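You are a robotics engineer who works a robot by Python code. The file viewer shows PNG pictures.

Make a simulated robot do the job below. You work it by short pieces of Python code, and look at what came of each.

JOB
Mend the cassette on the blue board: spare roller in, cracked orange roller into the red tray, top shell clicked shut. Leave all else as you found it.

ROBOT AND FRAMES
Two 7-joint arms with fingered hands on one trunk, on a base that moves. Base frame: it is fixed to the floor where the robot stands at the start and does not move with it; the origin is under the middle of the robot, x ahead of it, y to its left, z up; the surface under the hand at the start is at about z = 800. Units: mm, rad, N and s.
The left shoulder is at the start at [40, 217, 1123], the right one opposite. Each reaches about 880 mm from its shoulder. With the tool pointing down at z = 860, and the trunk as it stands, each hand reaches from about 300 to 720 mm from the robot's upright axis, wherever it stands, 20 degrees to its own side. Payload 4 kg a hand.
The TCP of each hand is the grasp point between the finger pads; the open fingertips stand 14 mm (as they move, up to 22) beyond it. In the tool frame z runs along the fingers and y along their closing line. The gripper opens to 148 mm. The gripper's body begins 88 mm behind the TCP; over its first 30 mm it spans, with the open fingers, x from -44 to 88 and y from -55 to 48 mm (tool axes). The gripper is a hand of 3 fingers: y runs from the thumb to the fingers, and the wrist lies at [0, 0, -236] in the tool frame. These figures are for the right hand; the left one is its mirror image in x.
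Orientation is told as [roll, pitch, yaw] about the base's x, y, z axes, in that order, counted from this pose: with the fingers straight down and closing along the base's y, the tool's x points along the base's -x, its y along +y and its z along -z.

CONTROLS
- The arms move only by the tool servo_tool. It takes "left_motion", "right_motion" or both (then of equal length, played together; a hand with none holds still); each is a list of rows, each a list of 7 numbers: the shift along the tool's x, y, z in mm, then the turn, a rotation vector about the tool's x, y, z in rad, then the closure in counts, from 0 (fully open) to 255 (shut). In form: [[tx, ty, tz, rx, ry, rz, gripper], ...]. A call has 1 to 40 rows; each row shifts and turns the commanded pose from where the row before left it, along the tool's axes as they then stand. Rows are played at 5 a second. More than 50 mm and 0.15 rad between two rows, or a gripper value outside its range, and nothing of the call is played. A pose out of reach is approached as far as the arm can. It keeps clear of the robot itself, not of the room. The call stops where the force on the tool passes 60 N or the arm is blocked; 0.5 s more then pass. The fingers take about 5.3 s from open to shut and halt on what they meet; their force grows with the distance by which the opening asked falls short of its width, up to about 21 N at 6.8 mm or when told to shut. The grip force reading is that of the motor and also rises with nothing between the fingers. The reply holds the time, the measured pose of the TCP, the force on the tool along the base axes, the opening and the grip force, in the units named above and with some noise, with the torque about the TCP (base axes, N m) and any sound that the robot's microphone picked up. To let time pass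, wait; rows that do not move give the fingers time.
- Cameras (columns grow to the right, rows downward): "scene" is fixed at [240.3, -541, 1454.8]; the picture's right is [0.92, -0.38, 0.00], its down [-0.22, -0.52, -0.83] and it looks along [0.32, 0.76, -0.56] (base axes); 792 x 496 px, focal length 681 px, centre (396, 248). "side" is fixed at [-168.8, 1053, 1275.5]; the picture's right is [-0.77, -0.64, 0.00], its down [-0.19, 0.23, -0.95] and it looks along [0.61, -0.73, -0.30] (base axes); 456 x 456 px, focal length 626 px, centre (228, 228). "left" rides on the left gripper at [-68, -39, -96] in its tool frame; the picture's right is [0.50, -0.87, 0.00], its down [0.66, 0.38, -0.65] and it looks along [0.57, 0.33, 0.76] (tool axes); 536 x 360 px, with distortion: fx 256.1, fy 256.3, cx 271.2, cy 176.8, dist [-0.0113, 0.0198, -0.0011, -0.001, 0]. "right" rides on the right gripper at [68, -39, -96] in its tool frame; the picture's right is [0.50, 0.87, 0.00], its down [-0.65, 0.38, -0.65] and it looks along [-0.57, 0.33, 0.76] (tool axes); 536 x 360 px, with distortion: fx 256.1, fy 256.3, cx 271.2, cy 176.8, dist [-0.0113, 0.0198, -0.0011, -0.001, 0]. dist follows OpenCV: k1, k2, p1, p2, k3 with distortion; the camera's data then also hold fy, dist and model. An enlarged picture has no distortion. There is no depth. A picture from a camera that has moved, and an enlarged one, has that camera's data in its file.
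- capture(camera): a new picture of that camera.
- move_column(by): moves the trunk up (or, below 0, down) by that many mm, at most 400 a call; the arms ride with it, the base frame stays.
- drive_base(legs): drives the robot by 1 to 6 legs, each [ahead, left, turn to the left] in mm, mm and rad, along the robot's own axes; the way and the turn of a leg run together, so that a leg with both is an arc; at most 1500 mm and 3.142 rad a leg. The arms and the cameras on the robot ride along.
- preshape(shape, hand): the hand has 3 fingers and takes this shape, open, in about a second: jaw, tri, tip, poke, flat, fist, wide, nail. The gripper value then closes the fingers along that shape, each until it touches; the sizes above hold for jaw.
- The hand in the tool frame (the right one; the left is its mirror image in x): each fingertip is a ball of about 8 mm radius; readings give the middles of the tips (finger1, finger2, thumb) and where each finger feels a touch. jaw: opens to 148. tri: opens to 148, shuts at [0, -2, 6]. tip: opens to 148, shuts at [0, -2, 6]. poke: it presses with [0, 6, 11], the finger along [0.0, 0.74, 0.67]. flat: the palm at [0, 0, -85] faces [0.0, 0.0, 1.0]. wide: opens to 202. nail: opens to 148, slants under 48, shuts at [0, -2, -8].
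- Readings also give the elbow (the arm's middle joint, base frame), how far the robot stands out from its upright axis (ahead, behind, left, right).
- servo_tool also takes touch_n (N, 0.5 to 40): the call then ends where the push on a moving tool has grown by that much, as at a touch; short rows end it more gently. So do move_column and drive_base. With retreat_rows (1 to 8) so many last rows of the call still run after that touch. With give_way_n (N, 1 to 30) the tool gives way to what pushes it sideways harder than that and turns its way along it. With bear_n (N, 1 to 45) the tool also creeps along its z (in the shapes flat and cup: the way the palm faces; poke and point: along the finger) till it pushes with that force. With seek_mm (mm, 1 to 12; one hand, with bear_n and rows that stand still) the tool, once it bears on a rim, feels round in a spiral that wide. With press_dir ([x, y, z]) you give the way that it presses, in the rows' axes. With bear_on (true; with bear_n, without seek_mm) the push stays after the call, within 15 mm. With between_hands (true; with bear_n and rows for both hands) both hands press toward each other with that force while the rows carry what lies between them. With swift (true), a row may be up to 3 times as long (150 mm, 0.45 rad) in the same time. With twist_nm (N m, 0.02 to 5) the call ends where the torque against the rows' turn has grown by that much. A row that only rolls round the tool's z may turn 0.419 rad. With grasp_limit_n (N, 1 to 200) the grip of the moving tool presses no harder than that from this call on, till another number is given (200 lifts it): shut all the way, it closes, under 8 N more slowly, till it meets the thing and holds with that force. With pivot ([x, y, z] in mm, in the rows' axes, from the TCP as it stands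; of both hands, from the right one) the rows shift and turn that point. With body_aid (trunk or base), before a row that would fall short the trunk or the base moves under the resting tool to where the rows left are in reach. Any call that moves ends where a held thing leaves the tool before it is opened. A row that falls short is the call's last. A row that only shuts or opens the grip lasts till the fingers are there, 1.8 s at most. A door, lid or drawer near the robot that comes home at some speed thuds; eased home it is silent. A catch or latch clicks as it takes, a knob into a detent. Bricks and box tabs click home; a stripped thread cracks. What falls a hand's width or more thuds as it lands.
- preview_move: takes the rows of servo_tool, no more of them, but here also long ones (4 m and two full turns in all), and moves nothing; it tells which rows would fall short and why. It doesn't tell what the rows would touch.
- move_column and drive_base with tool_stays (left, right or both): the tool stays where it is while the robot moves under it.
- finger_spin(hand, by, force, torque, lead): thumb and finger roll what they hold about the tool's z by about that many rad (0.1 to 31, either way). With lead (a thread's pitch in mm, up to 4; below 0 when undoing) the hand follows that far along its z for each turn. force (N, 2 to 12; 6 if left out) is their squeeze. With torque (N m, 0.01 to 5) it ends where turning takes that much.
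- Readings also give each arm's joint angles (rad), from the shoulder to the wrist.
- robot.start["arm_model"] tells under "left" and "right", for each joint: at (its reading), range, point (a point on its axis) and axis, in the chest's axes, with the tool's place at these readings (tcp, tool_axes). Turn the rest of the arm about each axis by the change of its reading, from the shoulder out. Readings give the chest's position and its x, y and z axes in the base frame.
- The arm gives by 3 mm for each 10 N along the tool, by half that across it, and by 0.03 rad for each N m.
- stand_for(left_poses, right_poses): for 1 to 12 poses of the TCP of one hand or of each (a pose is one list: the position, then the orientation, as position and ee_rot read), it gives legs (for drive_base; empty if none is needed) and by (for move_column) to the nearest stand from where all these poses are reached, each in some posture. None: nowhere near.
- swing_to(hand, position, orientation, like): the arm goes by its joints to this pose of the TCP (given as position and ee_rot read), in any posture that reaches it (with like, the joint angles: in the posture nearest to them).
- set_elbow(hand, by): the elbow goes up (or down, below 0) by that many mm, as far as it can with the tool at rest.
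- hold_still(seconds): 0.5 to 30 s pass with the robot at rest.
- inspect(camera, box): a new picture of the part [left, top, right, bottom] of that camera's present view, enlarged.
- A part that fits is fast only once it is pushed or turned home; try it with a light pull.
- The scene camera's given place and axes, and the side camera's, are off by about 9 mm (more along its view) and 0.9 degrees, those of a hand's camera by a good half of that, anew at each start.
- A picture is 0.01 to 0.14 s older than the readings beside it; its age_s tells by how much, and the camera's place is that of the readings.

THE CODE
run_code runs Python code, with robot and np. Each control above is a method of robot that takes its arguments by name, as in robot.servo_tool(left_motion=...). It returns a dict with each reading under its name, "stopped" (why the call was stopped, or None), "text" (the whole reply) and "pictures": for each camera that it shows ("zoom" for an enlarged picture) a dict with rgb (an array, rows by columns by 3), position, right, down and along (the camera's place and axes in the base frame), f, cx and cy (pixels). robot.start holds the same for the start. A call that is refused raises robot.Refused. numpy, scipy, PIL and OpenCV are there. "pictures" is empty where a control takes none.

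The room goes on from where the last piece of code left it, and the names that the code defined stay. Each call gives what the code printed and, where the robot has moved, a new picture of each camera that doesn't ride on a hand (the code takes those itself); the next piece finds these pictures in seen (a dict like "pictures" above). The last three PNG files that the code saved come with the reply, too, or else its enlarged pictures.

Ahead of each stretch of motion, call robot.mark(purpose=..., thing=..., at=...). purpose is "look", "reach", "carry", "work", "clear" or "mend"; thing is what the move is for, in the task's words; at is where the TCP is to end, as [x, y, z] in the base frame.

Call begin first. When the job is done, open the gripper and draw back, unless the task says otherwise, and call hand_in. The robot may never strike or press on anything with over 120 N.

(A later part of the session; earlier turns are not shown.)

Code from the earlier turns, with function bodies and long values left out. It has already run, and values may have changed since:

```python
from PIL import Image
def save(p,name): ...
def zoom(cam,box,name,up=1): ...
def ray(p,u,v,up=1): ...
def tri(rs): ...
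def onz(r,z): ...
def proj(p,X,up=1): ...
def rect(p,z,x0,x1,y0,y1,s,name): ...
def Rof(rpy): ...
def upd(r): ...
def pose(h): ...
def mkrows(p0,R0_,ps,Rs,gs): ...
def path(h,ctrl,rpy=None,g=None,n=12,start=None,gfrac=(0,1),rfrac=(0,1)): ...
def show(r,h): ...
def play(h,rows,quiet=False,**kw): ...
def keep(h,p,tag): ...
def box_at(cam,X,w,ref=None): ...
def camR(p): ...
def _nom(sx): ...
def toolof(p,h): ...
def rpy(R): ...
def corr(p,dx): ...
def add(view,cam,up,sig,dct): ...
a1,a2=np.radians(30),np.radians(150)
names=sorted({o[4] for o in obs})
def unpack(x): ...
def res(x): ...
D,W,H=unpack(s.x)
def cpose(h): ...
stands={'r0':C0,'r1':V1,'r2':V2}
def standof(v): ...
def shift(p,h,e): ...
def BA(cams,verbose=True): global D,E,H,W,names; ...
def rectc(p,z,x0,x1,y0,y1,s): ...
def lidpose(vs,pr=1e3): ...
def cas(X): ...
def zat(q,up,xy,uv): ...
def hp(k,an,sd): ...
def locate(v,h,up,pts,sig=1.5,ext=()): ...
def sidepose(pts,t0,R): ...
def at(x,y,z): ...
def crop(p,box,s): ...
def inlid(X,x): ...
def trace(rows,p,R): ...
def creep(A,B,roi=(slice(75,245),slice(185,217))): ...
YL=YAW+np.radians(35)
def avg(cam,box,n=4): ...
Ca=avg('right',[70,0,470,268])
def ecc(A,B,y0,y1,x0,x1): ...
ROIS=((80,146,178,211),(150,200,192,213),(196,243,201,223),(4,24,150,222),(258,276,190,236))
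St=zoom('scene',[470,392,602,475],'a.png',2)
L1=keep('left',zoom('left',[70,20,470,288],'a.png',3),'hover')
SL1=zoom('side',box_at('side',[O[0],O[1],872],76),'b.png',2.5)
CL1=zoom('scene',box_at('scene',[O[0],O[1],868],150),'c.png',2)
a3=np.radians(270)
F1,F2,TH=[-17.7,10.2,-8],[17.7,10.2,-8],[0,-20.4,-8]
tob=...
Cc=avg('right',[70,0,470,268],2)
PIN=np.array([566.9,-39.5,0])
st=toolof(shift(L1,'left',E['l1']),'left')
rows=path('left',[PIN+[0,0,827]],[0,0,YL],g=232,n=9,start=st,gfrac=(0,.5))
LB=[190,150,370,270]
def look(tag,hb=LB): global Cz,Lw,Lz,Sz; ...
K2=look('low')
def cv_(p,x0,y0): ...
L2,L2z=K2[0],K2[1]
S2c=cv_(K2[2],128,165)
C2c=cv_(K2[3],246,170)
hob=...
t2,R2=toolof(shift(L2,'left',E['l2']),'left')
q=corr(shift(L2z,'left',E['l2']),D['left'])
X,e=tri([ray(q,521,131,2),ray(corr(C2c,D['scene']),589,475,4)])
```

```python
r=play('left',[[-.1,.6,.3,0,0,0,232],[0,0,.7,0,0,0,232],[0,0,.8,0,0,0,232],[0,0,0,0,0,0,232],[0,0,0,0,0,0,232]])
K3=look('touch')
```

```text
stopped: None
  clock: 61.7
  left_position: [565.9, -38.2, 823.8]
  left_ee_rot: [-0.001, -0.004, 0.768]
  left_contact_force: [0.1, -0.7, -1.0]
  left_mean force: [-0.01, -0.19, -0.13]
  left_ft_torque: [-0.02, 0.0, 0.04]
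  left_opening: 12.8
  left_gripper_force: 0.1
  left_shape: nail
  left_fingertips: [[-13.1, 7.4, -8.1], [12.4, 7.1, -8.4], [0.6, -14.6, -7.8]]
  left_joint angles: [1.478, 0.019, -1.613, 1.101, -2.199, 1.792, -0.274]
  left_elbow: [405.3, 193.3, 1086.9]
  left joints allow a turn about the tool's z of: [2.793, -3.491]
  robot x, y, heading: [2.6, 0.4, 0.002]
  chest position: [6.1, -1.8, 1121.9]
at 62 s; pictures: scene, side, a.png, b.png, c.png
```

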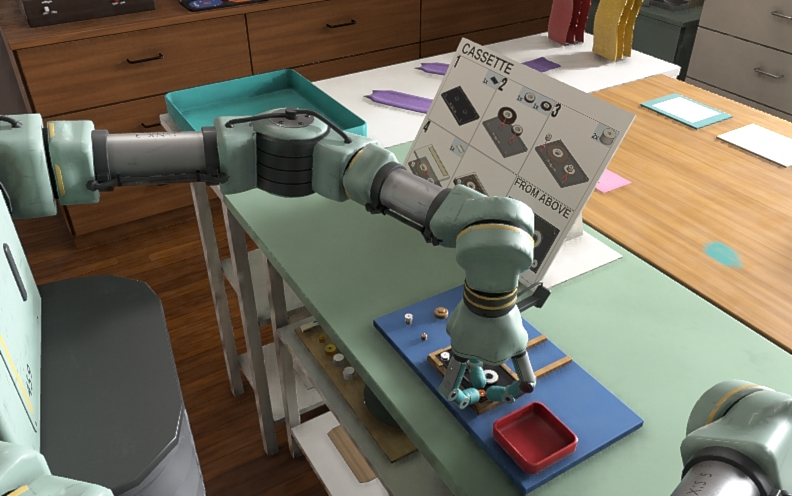

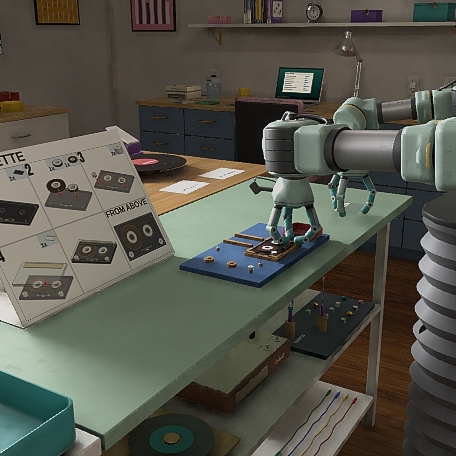

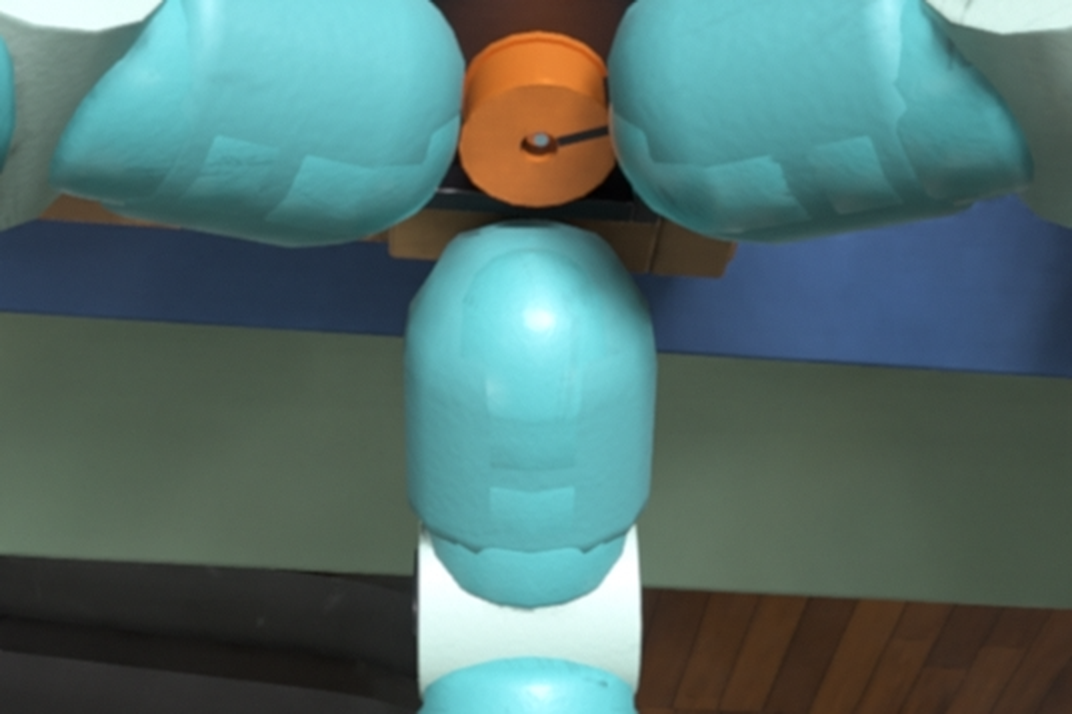

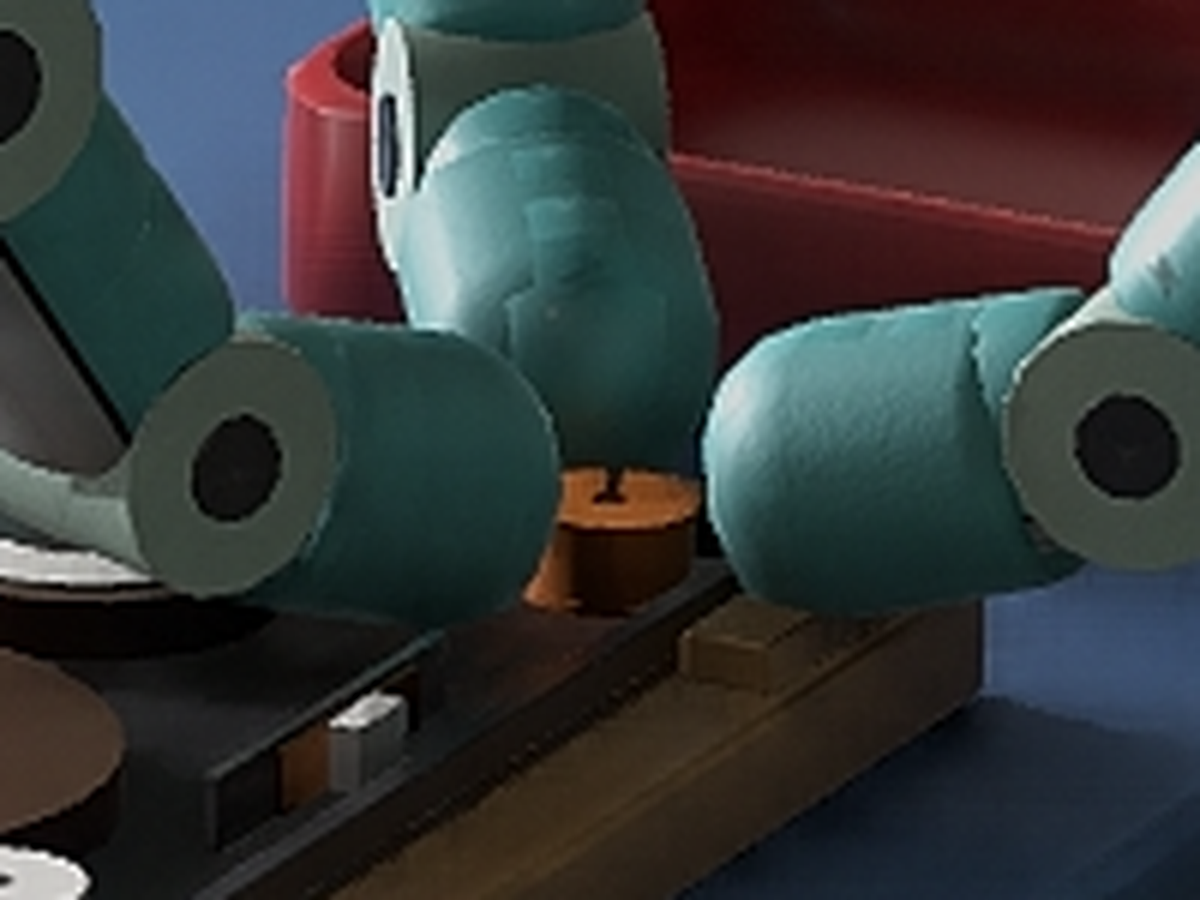

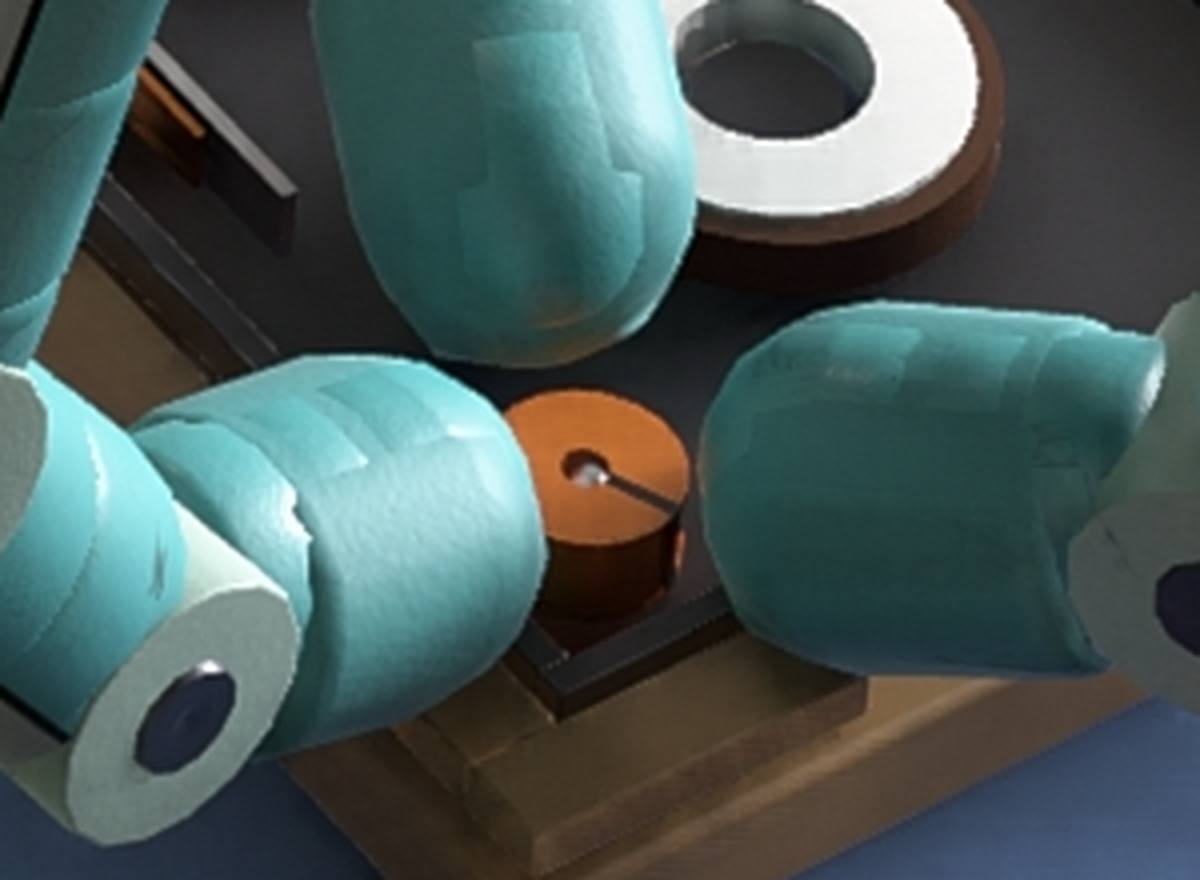

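```python
r=play('left',[[0,0,0,0,0,0,g] for g in (240,250,250,250)],grasp_limit_n=3)
K4=look('grip')
```

```text
stopped: None
  clock: 63.4
  left_position: [565.6, -38.3, 823.6]
  left_ee_rot: [-0.003, -0.004, 0.768]
  left_contact_force: [1.1, 0.4, 0.2]
  left_mean force: [-0.02, 0.03, -0.05]
  left_ft_torque: [0.03, 0.01, -0.03]
  left_opening: 6.3
  left_gripper_force: 3.8
  left_shape: nail
  left_fingertips: [[-8.9, 4.1, -9.3], [9.9, 5.2, -9.2], [0.1, -11.4, -9.4]]
  left_touch: [[-3.9, 3.3, -1.2], [5.1, 1.4, -1.9], [1.0, -4.9, -2.2]]
  left_joint angles: [1.478, 0.019, -1.613, 1.103, -2.199, 1.791, -0.274]
  left_elbow: [405.3, 193.3, 1086.9]
  left joints allow a turn about the tool's z of: [2.793, -3.491]
  robot x, y, heading: [2.6, 0.4, 0.002]
  chest position: [6.1, -1.9, 1122.0]
at 63 s; pictures: scene, side, a.png, b.png, c.png
```

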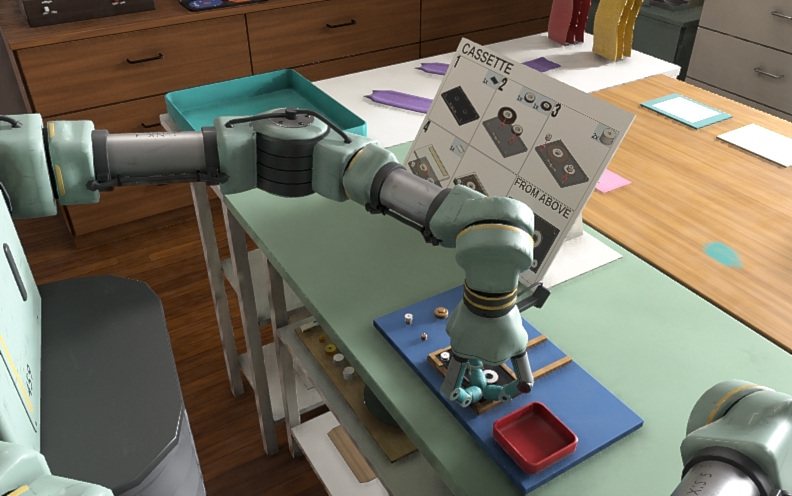

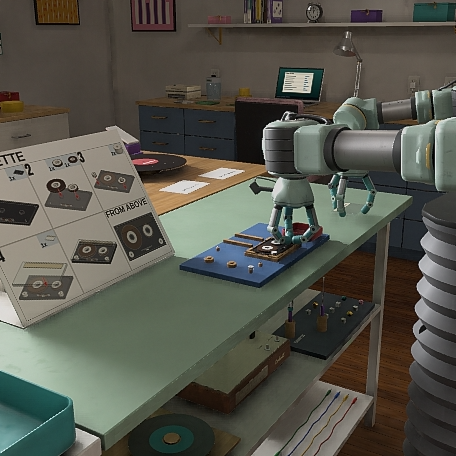

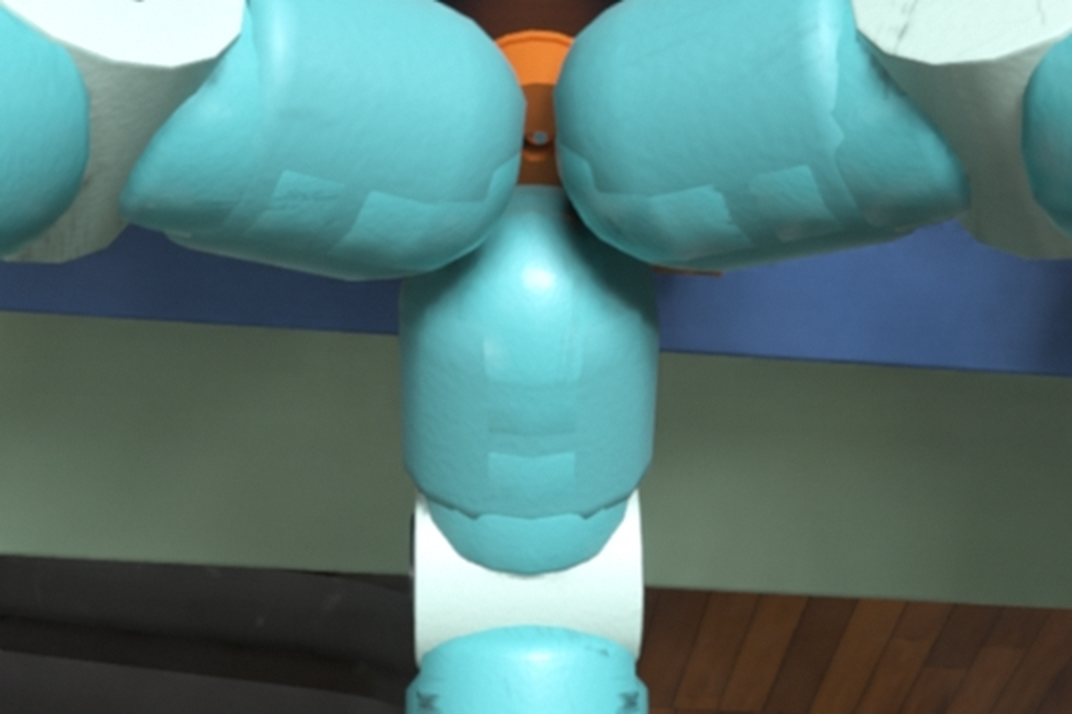

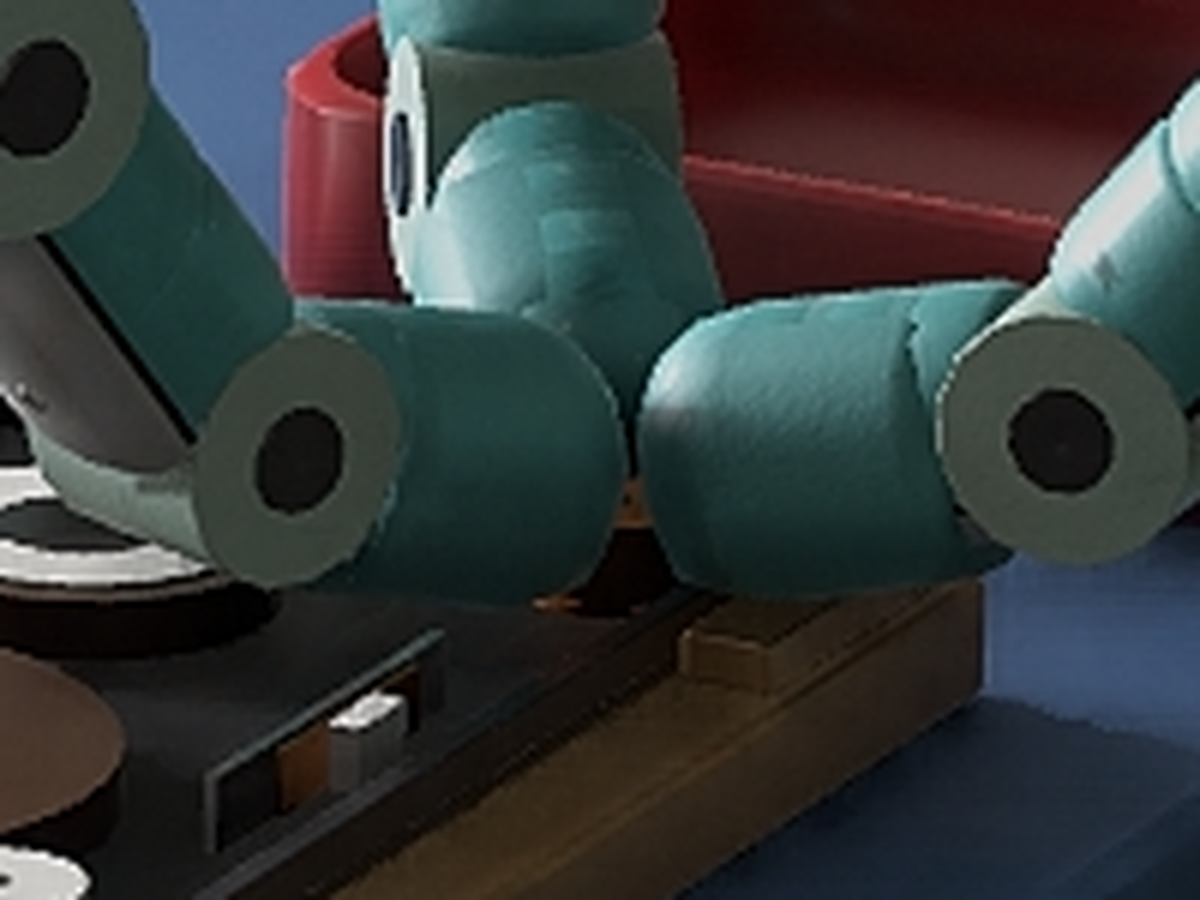

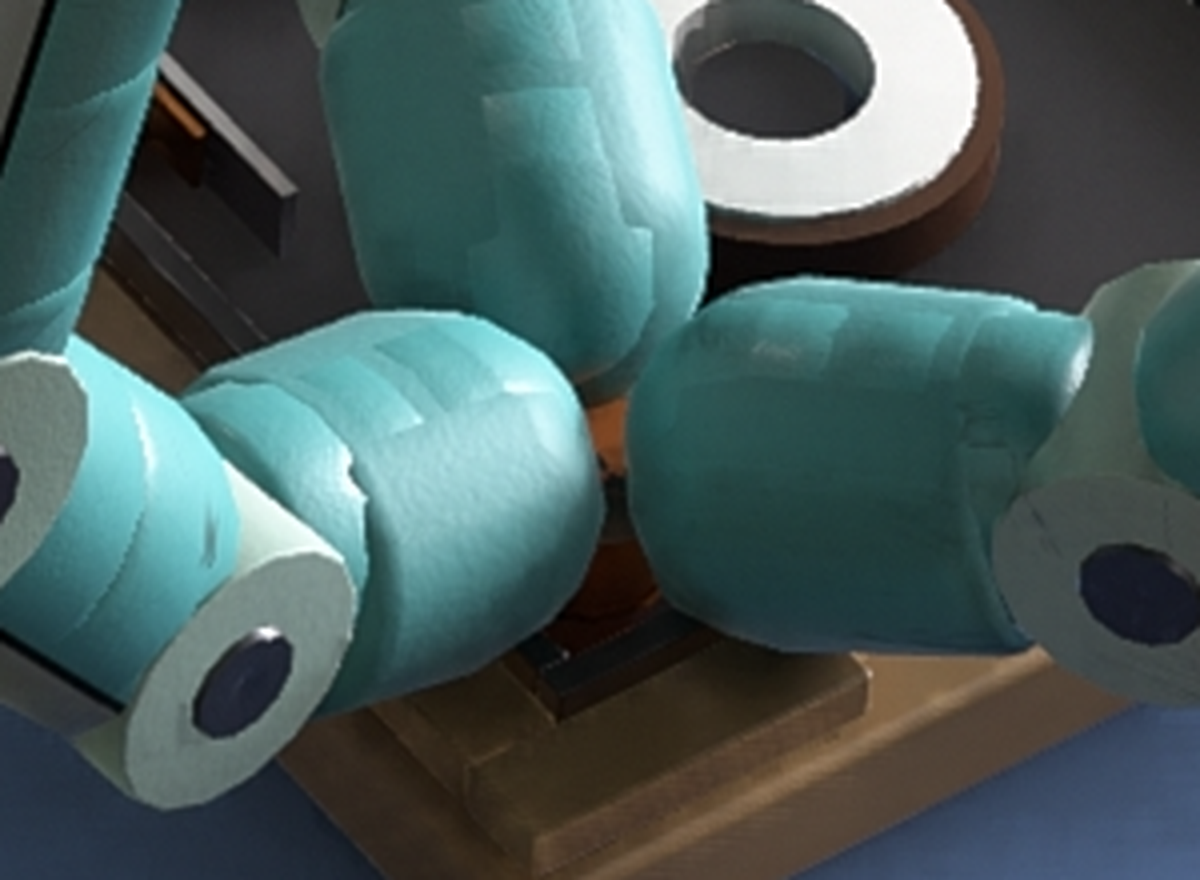

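```python
robot.mark(purpose='carry',thing='cracked orange roller',at=[566,-39,834])
r=play('left',[[0,0,-z,0,0,0,250] for z in (1,2,2.5,2.5,1.5)])
K5=look('lifted',[190,120,370,240])
```

```text
stopped: None
  clock: 65.0
  left_position: [565.7, -40.0, 833.7]
  left_ee_rot: [-0.001, -0.002, 0.768]
  left_contact_force: [0.0, -0.2, -0.2]
  left_ft_torque: [0.02, -0.05, 0.04]
  left_opening: 6.0
  left_gripper_force: 2.6
  left_shape: nail
  left_fingertips: [[-8.9, 4.1, -9.3], [9.9, 5.2, -9.2], [-0.4, -9.7, -9.1]]
  left_touch: [[-4.5, 3.1, -1.0], [5.7, 0.6, -1.6], [1.3, -5.2, -2.2]]
  left_joint angles: [1.496, 0.021, -1.611, 1.11, -2.192, 1.805, -0.276]
  left_elbow: [405.9, 195.7, 1093.2]
  left joints allow a turn about the tool's z of: [2.793, -3.491]
  robot x, y, heading: [2.6, 0.4, 0.002]
  chest position: [6.1, -1.9, 1121.9]
at 65 s; pictures: scene, side, a.png, b.png, c.png
```

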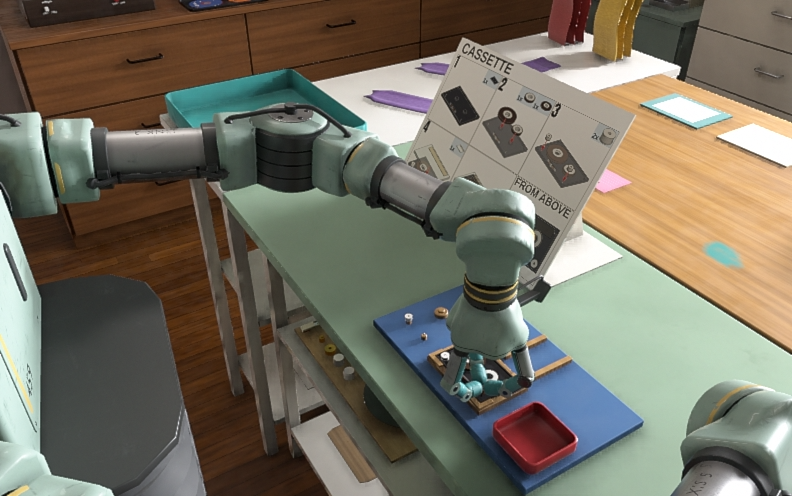

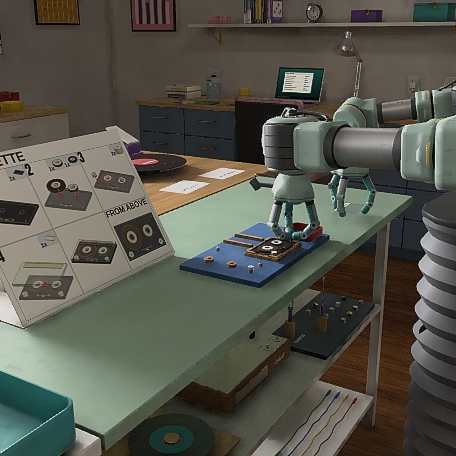

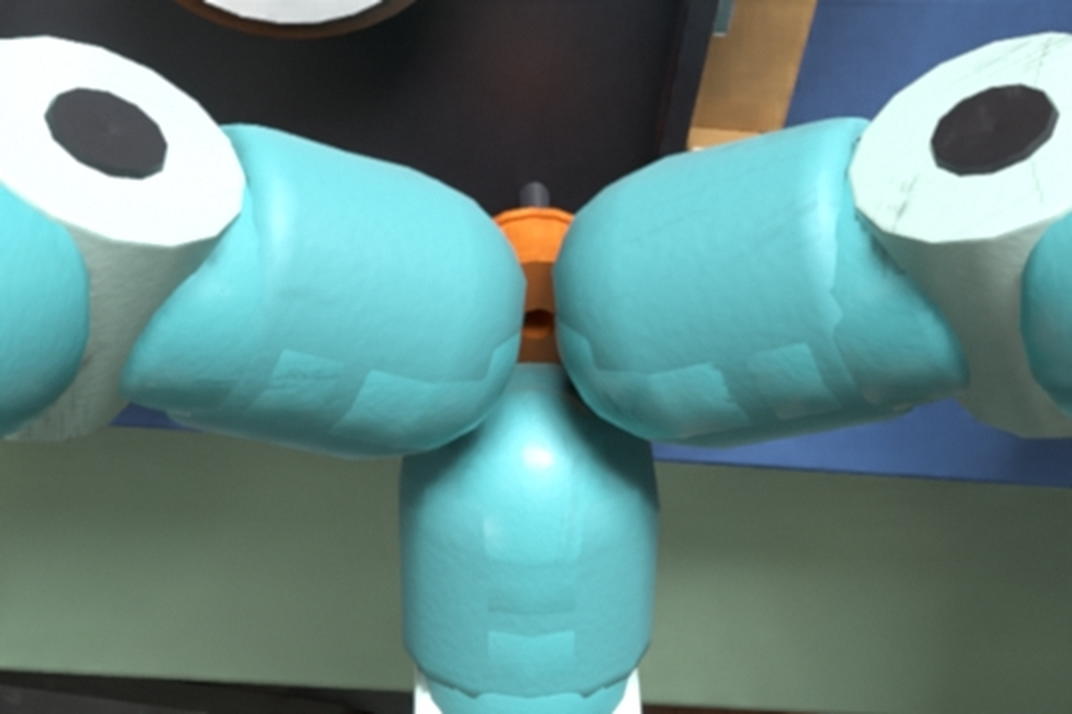

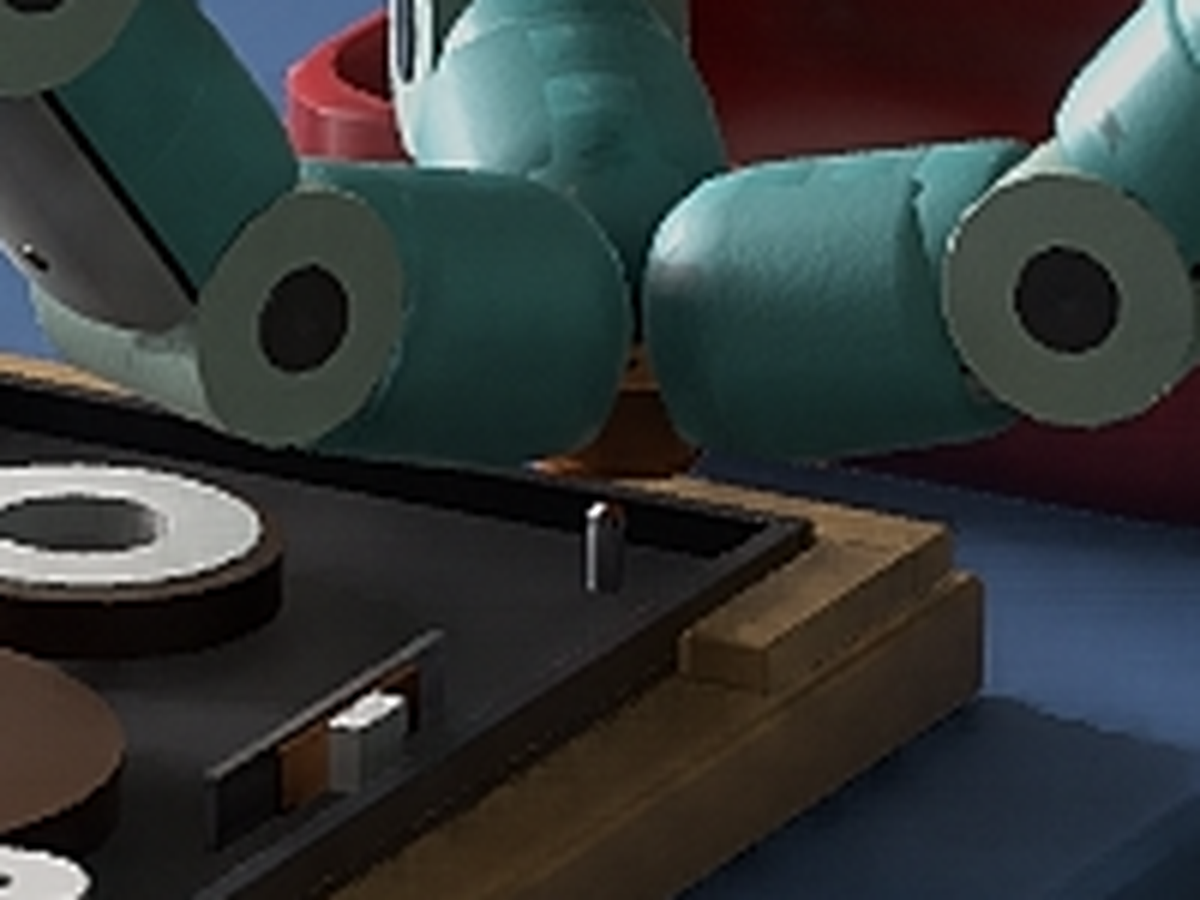

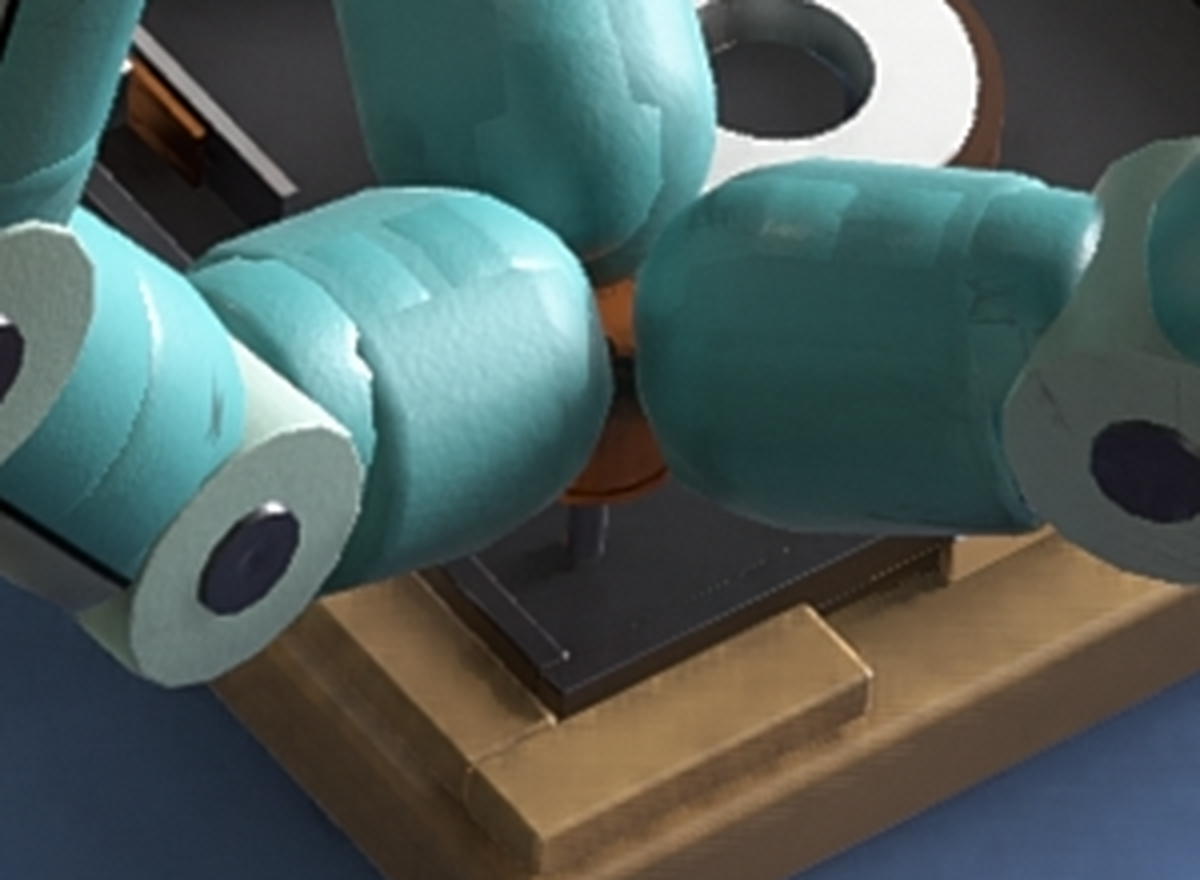

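```python
qc=corr(St,D['scene']); qs=corr(SL1,D['side'])
X,e=tri([ray(qc,778,478,2),ray(qs,748,633,2.5)]); print(X,cas(X),e)
X2,e=tri([ray(qc,797,122,2),ray(qs,455,660,2.5)]); print(cas(X2),e)
for uv in ((540,232),(1060,335),(1030,740),(490,635)): print(cas(onz(ray(qc,*uv,2),X[2])))
TR=X.copy()
st=cpose('left'); print(st[0])
tg=np.array([TR[0]-1,TR[1]+1,TR[2]-2.5])
rows=path('left',[[st[0][0],st[0][1],858],[st[0][0],st[0][1]-15,858],[tg[0],tg[1],858],[tg[0],tg[1],848],tg],[0,0,YL-.1],n=14,start=st)
print(trace(rows,*st).T); print(robot.preview_move(left_motion=rows)['text'])
```

```text
[ 590.76 -121.46  833.29] [ -10.98 -124.02  833.29] [0.0, 0.0]
[ 21.78 -89.84 832.91] [0.2, 0.2]
[-10.31 -87.69 833.29]
[  24.53 -125.15  833.29]
[ -11.81 -160.22  833.29]
[ -46.83 -123.94  833.29]
[565.37 -39.83 833.93]
[[ -23.93  -23.96  -23.97  -23.69  -22.76  -20.99  -18.57  -16.03  -13.94  -12.62  -12.01  -11.84  -11.82  -11.82]
 [ -39.56  -40.04  -42.08  -47.24  -56.68  -70.19  -85.84 -100.67 -112.05 -118.91 -121.93 -122.78 -122.88 -122.88]
 [ 835.63  839.9   845.15  849.96  853.39  855.04  854.83  852.88  849.42  844.88  839.91  835.33  832.03  830.79]]
every row is in reach
left fingertips at the last pose, as now bent (base frame): [[594.0, -111.0, 840.0], [580.0, -122.0, 840.0], [596.0, -128.0, 840.0]]
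at 65 s; pictures: scene, side
```

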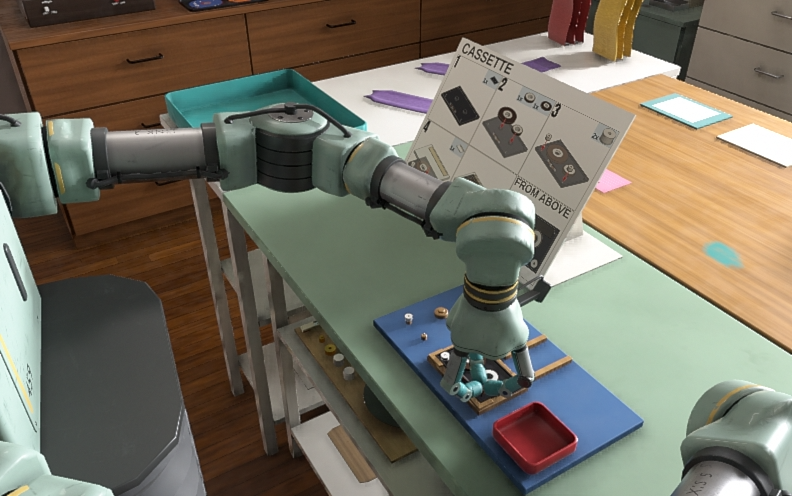

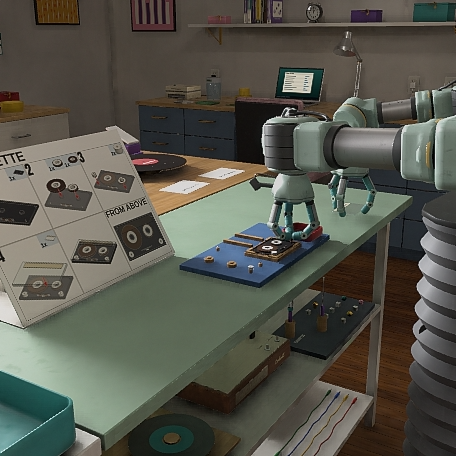

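```python
tg=np.array([583.,-115,832])
robot.mark(purpose='carry',thing='cracked orange roller',at=list(tg))
rows=path('left',[[st[0][0],st[0][1],856],[st[0][0],st[0][1]-15,856],[tg[0],tg[1],856],[tg[0],tg[1],848],tg],[0,0,YL],n=13,start=st)
r=play('left',rows)
print(creep(Cc,avg('right',[70,0,470,268],1)))
if r['stopped'] is None and np.linalg.norm(np.array(r['left_position'])-tg)<5:
    robot.mark(purpose='clear',thing='cracked orange roller',at=list(tg))
    r=play('left',[[0,0,0,0,0,0,g] for g in (238,228)])
zoom('left',[70,20,470,288],'a.png',2); P0s=zoom('side',[253,200,329,276],'b.png',2.5); P0c=zoom('scene',[416,345,548,428],'c.png',2)
```

```text
stopped: None
  clock: 68.9
  left_position: [583.2, -116.1, 831.8]
  left_ee_rot: [0.0, -0.001, 0.758]
  left_contact_force: [-0.9, 0.1, -0.6]
  left_ft_torque: [-0.02, 0.0, -0.05]
  left_opening: 6.0
  left_gripper_force: 3.0
  left_shape: nail
  left_fingertips: [[-8.9, 4.1, -9.3], [9.9, 5.2, -9.2], [-0.4, -9.7, -9.1]]
  left_touch: [[-3.8, 3.5, -0.8], [5.0, 1.2, -1.8], [1.1, -4.9, -1.5]]
  left_joint angles: [1.496, -0.284, -1.639, 0.614, -2.136, 1.785, -0.466]
  left_elbow: [382.9, 83.3, 1096.3]
  left joints allow a turn about the tool's z of: [2.443, -3.665]
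  robot x, y, heading: [2.6, 0.4, 0.002]
  chest position: [5.1, -2.7, 1121.6]
[(-1.25, -0.66), (-0.15, -0.44), (0.38, -0.35), (-2.3, -0.86), (0.87, -0.07)]
stopped: None
  clock: 70.1
  left_position: [583.1, -116.1, 831.9]
  left_ee_rot: [0.0, -0.001, 0.758]
  left_contact_force: [0.3, 0.3, 0.3]
  left_mean force: [0.05, -0.29, 0.07]
  left_ft_torque: [0.01, 0.01, 0.01]
  left_opening: 15.0
  left_gripper_force: 0.1
  left_shape: nail
  left_fingertips: [[-13.6, 7.6, -8.2], [13.4, 8.2, -8.7], [0.9, -14.7, -7.8]]
  left_joint angles: [1.496, -0.284, -1.639, 0.614, -2.135, 1.787, -0.468]
  left_elbow: [382.9, 83.3, 1096.3]
  left joints allow a turn about the tool's z of: [2.443, -3.665]
  robot x, y, heading: [2.6, 0.4, 0.002]
  chest position: [5.1, -2.8, 1121.6]
at 70 s; pictures: scene, side, a.png, b.png, c.png
```

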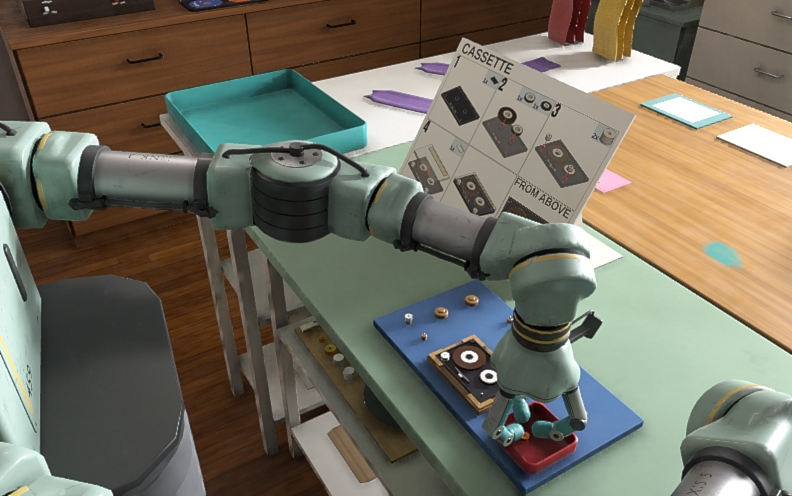

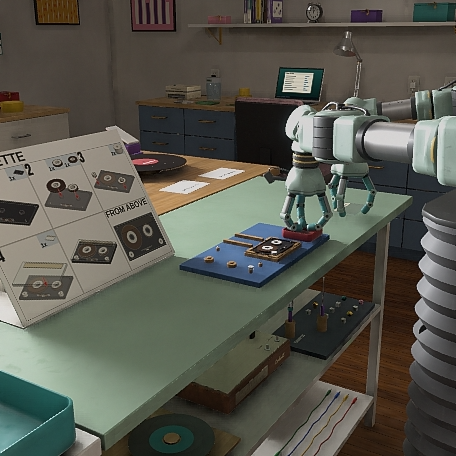

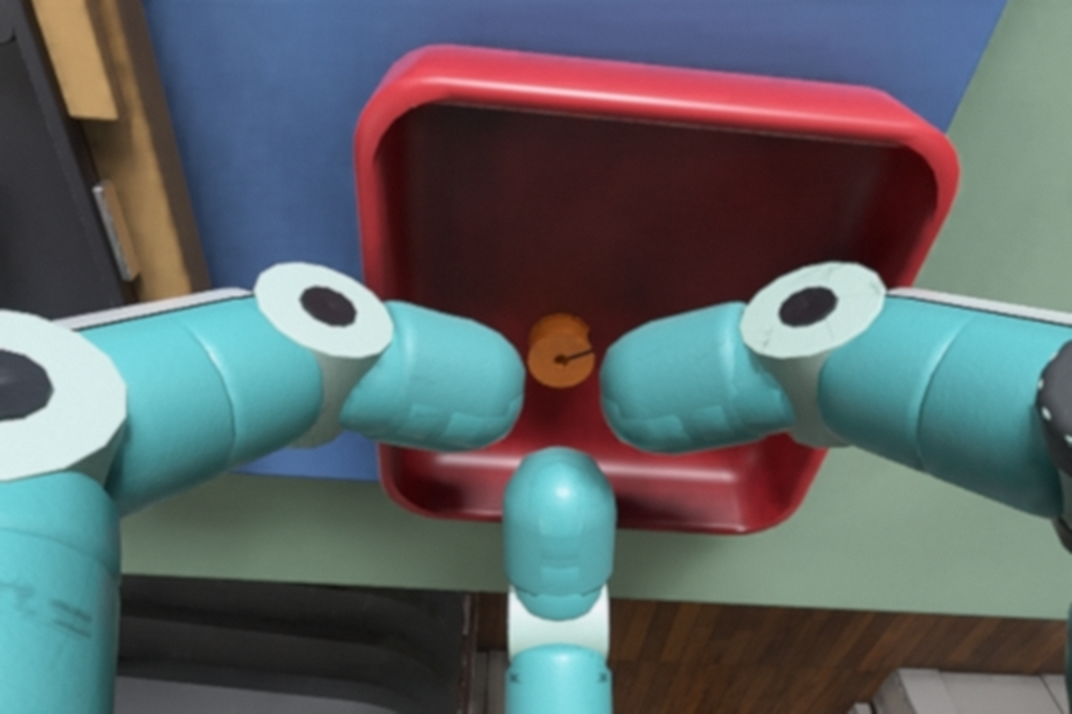

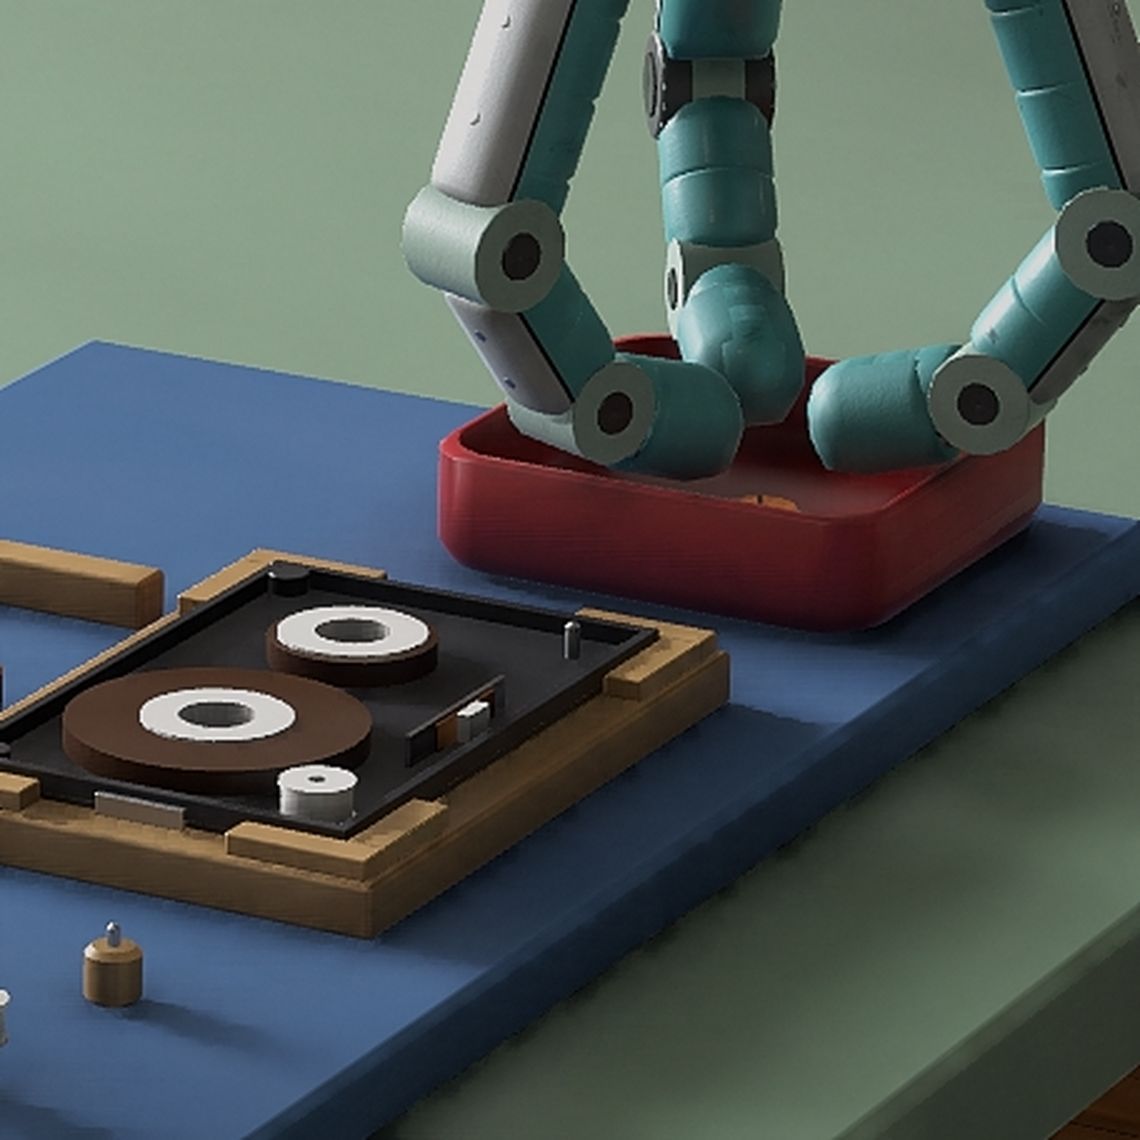

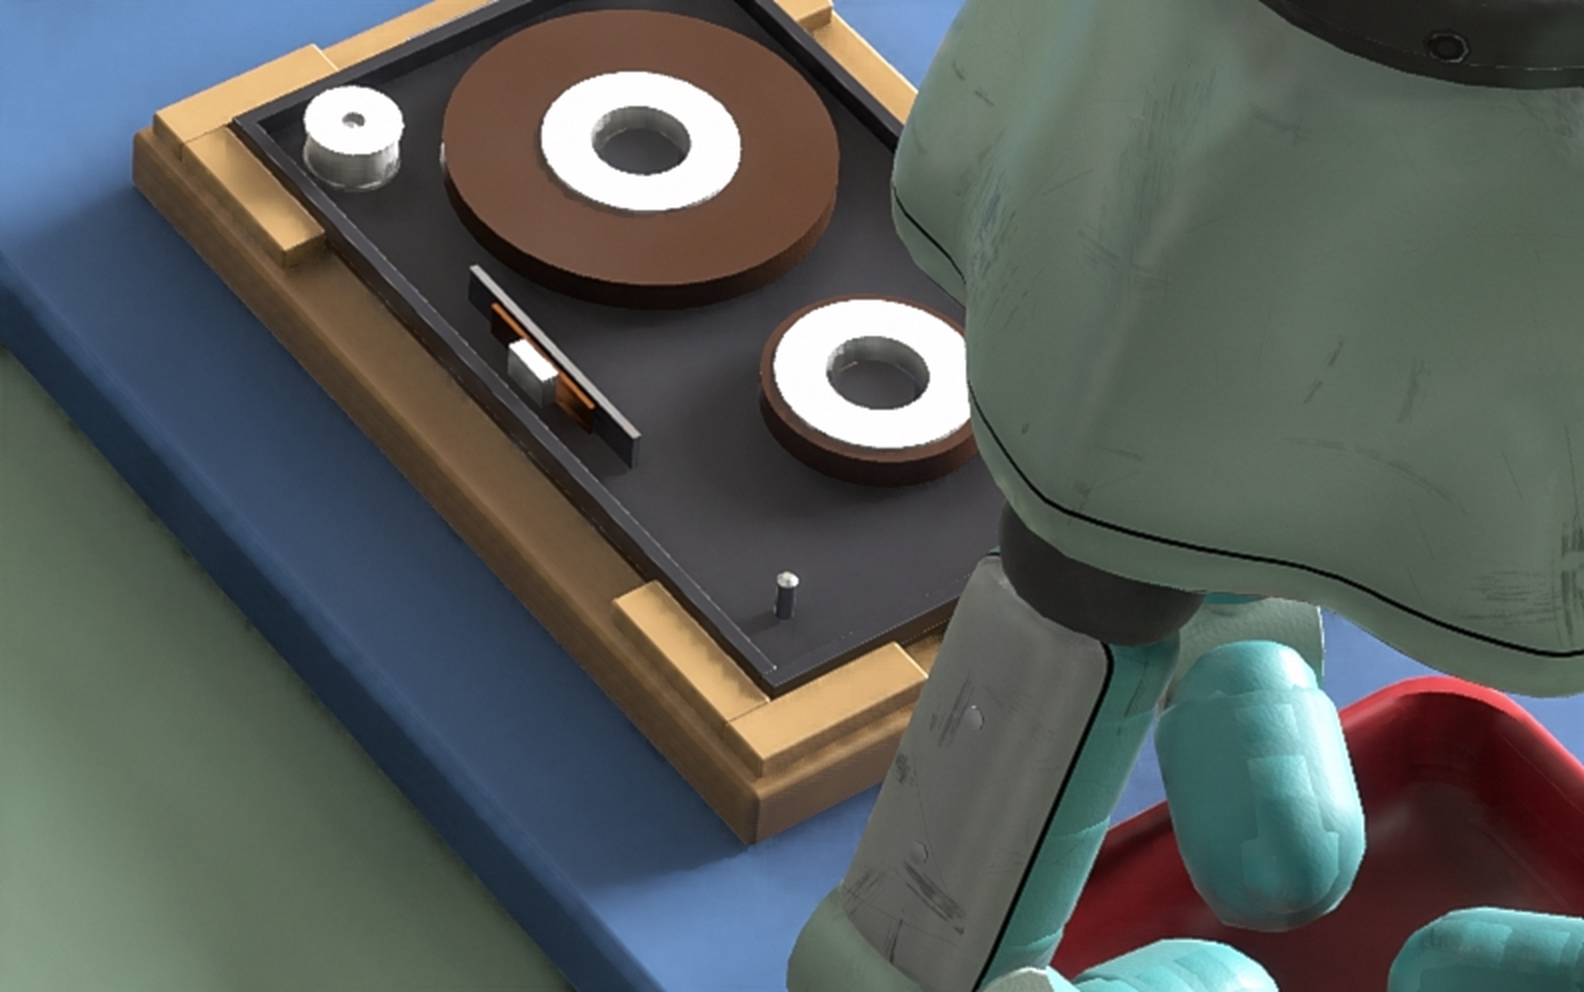

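```python
SP=W['spare']; tg=SP-[0,0,3.0]; print(tg)
robot.mark(purpose='reach',thing='spare roller',at=list(tg))
st=cpose('left'); st=(st[0]+[.6,0,0],st[1])
rows=path('left',[[st[0][0],st[0][1],875],[st[0][0],st[0][1],880],[tg[0],tg[1],885],[tg[0],tg[1],875],[tg[0],tg[1],855],tg],[0,0,YL],n=21,start=st)
print(trace(rows,*st).T)
r=play('left',rows)
def look2(tag,X,hb=[190,120,370,240]):
    Lw=keep('left',zoom('left',[70,20,470,288],'w.png',3),tag)
    Lz=keep('left',zoom('left',hb,'a.png',2),tag+'z')
    Sz=zoom('side',box_at('side',X,76),'b.png'); Cz=zoom('scene',box_at('scene',X,132),'c.png')
    u,v=proj(corr(Sz,D['side']),X).round().astype(int); Sc_=cv_(Sz,u-100,v-85); Image.fromarray(crop(Sz,(u-100,v-85,u+100,v+65),6)).save('b.png')
    u,v=proj(corr(Cz,D['scene']),X).round().astype(int); Cc_=cv_(Cz,u-150,v-110); Image.fromarray(crop(Cz,(u-150,v-110,u+150,v+110),4)).save('c.png')
    return Lw,Lz,Sc_,Cc_
K6=look2('spare',SP)
```

```text
[544.02 132.31 824.16]
[[ -15.82  -15.82  -15.83  -15.86  -15.96  -16.16  -16.47  -16.89  -17.39  -17.9   -18.38  -18.76  -19.04  -19.22  -19.31  -19.35  -19.37  -19.37
   -19.37  -19.37  -19.37]
 [-116.63 -116.56 -115.88 -113.19 -106.16  -92.4   -70.45  -40.76   -5.81   30.46   63.87   91.18  110.85  123.18  129.76  132.64  133.62  133.84
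   133.88  133.88  133.88]
 [ 833.38  837.96  844.45  851.79  859.04  865.49  870.66  874.3   876.26  876.49  874.98  871.82  867.15  861.25  854.49  847.33  840.28  833.91
   828.77  825.37  824.16]]
stopped: None
  clock: 75.5
  left_position: [541.2, 133.0, 824.9]
  left_ee_rot: [0.0, -0.001, 0.758]
  left_contact_force: [-0.1, -0.1, -0.4]
  left_ft_torque: [0.0, 0.03, -0.02]
  left_opening: 14.9
  left_gripper_force: 0.1
  left_shape: nail
  left_fingertips: [[-13.6, 7.6, -8.2], [13.6, 8.3, -8.3], [0.1, -16.7, -8.0]]
  left_joint angles: [1.48, 0.485, -1.616, 1.545, -2.21, 1.782, -0.3]
  left_elbow: [376.3, 361.0, 1089.3]
  left joints allow a turn about the tool's z of: [2.793, -3.665]
  robot x, y, heading: [2.6, 0.4, 0.002]
  chest position: [6.5, -1.0, 1122.4]
at 76 s; pictures: scene, side, a.png, b.png, c.png
```

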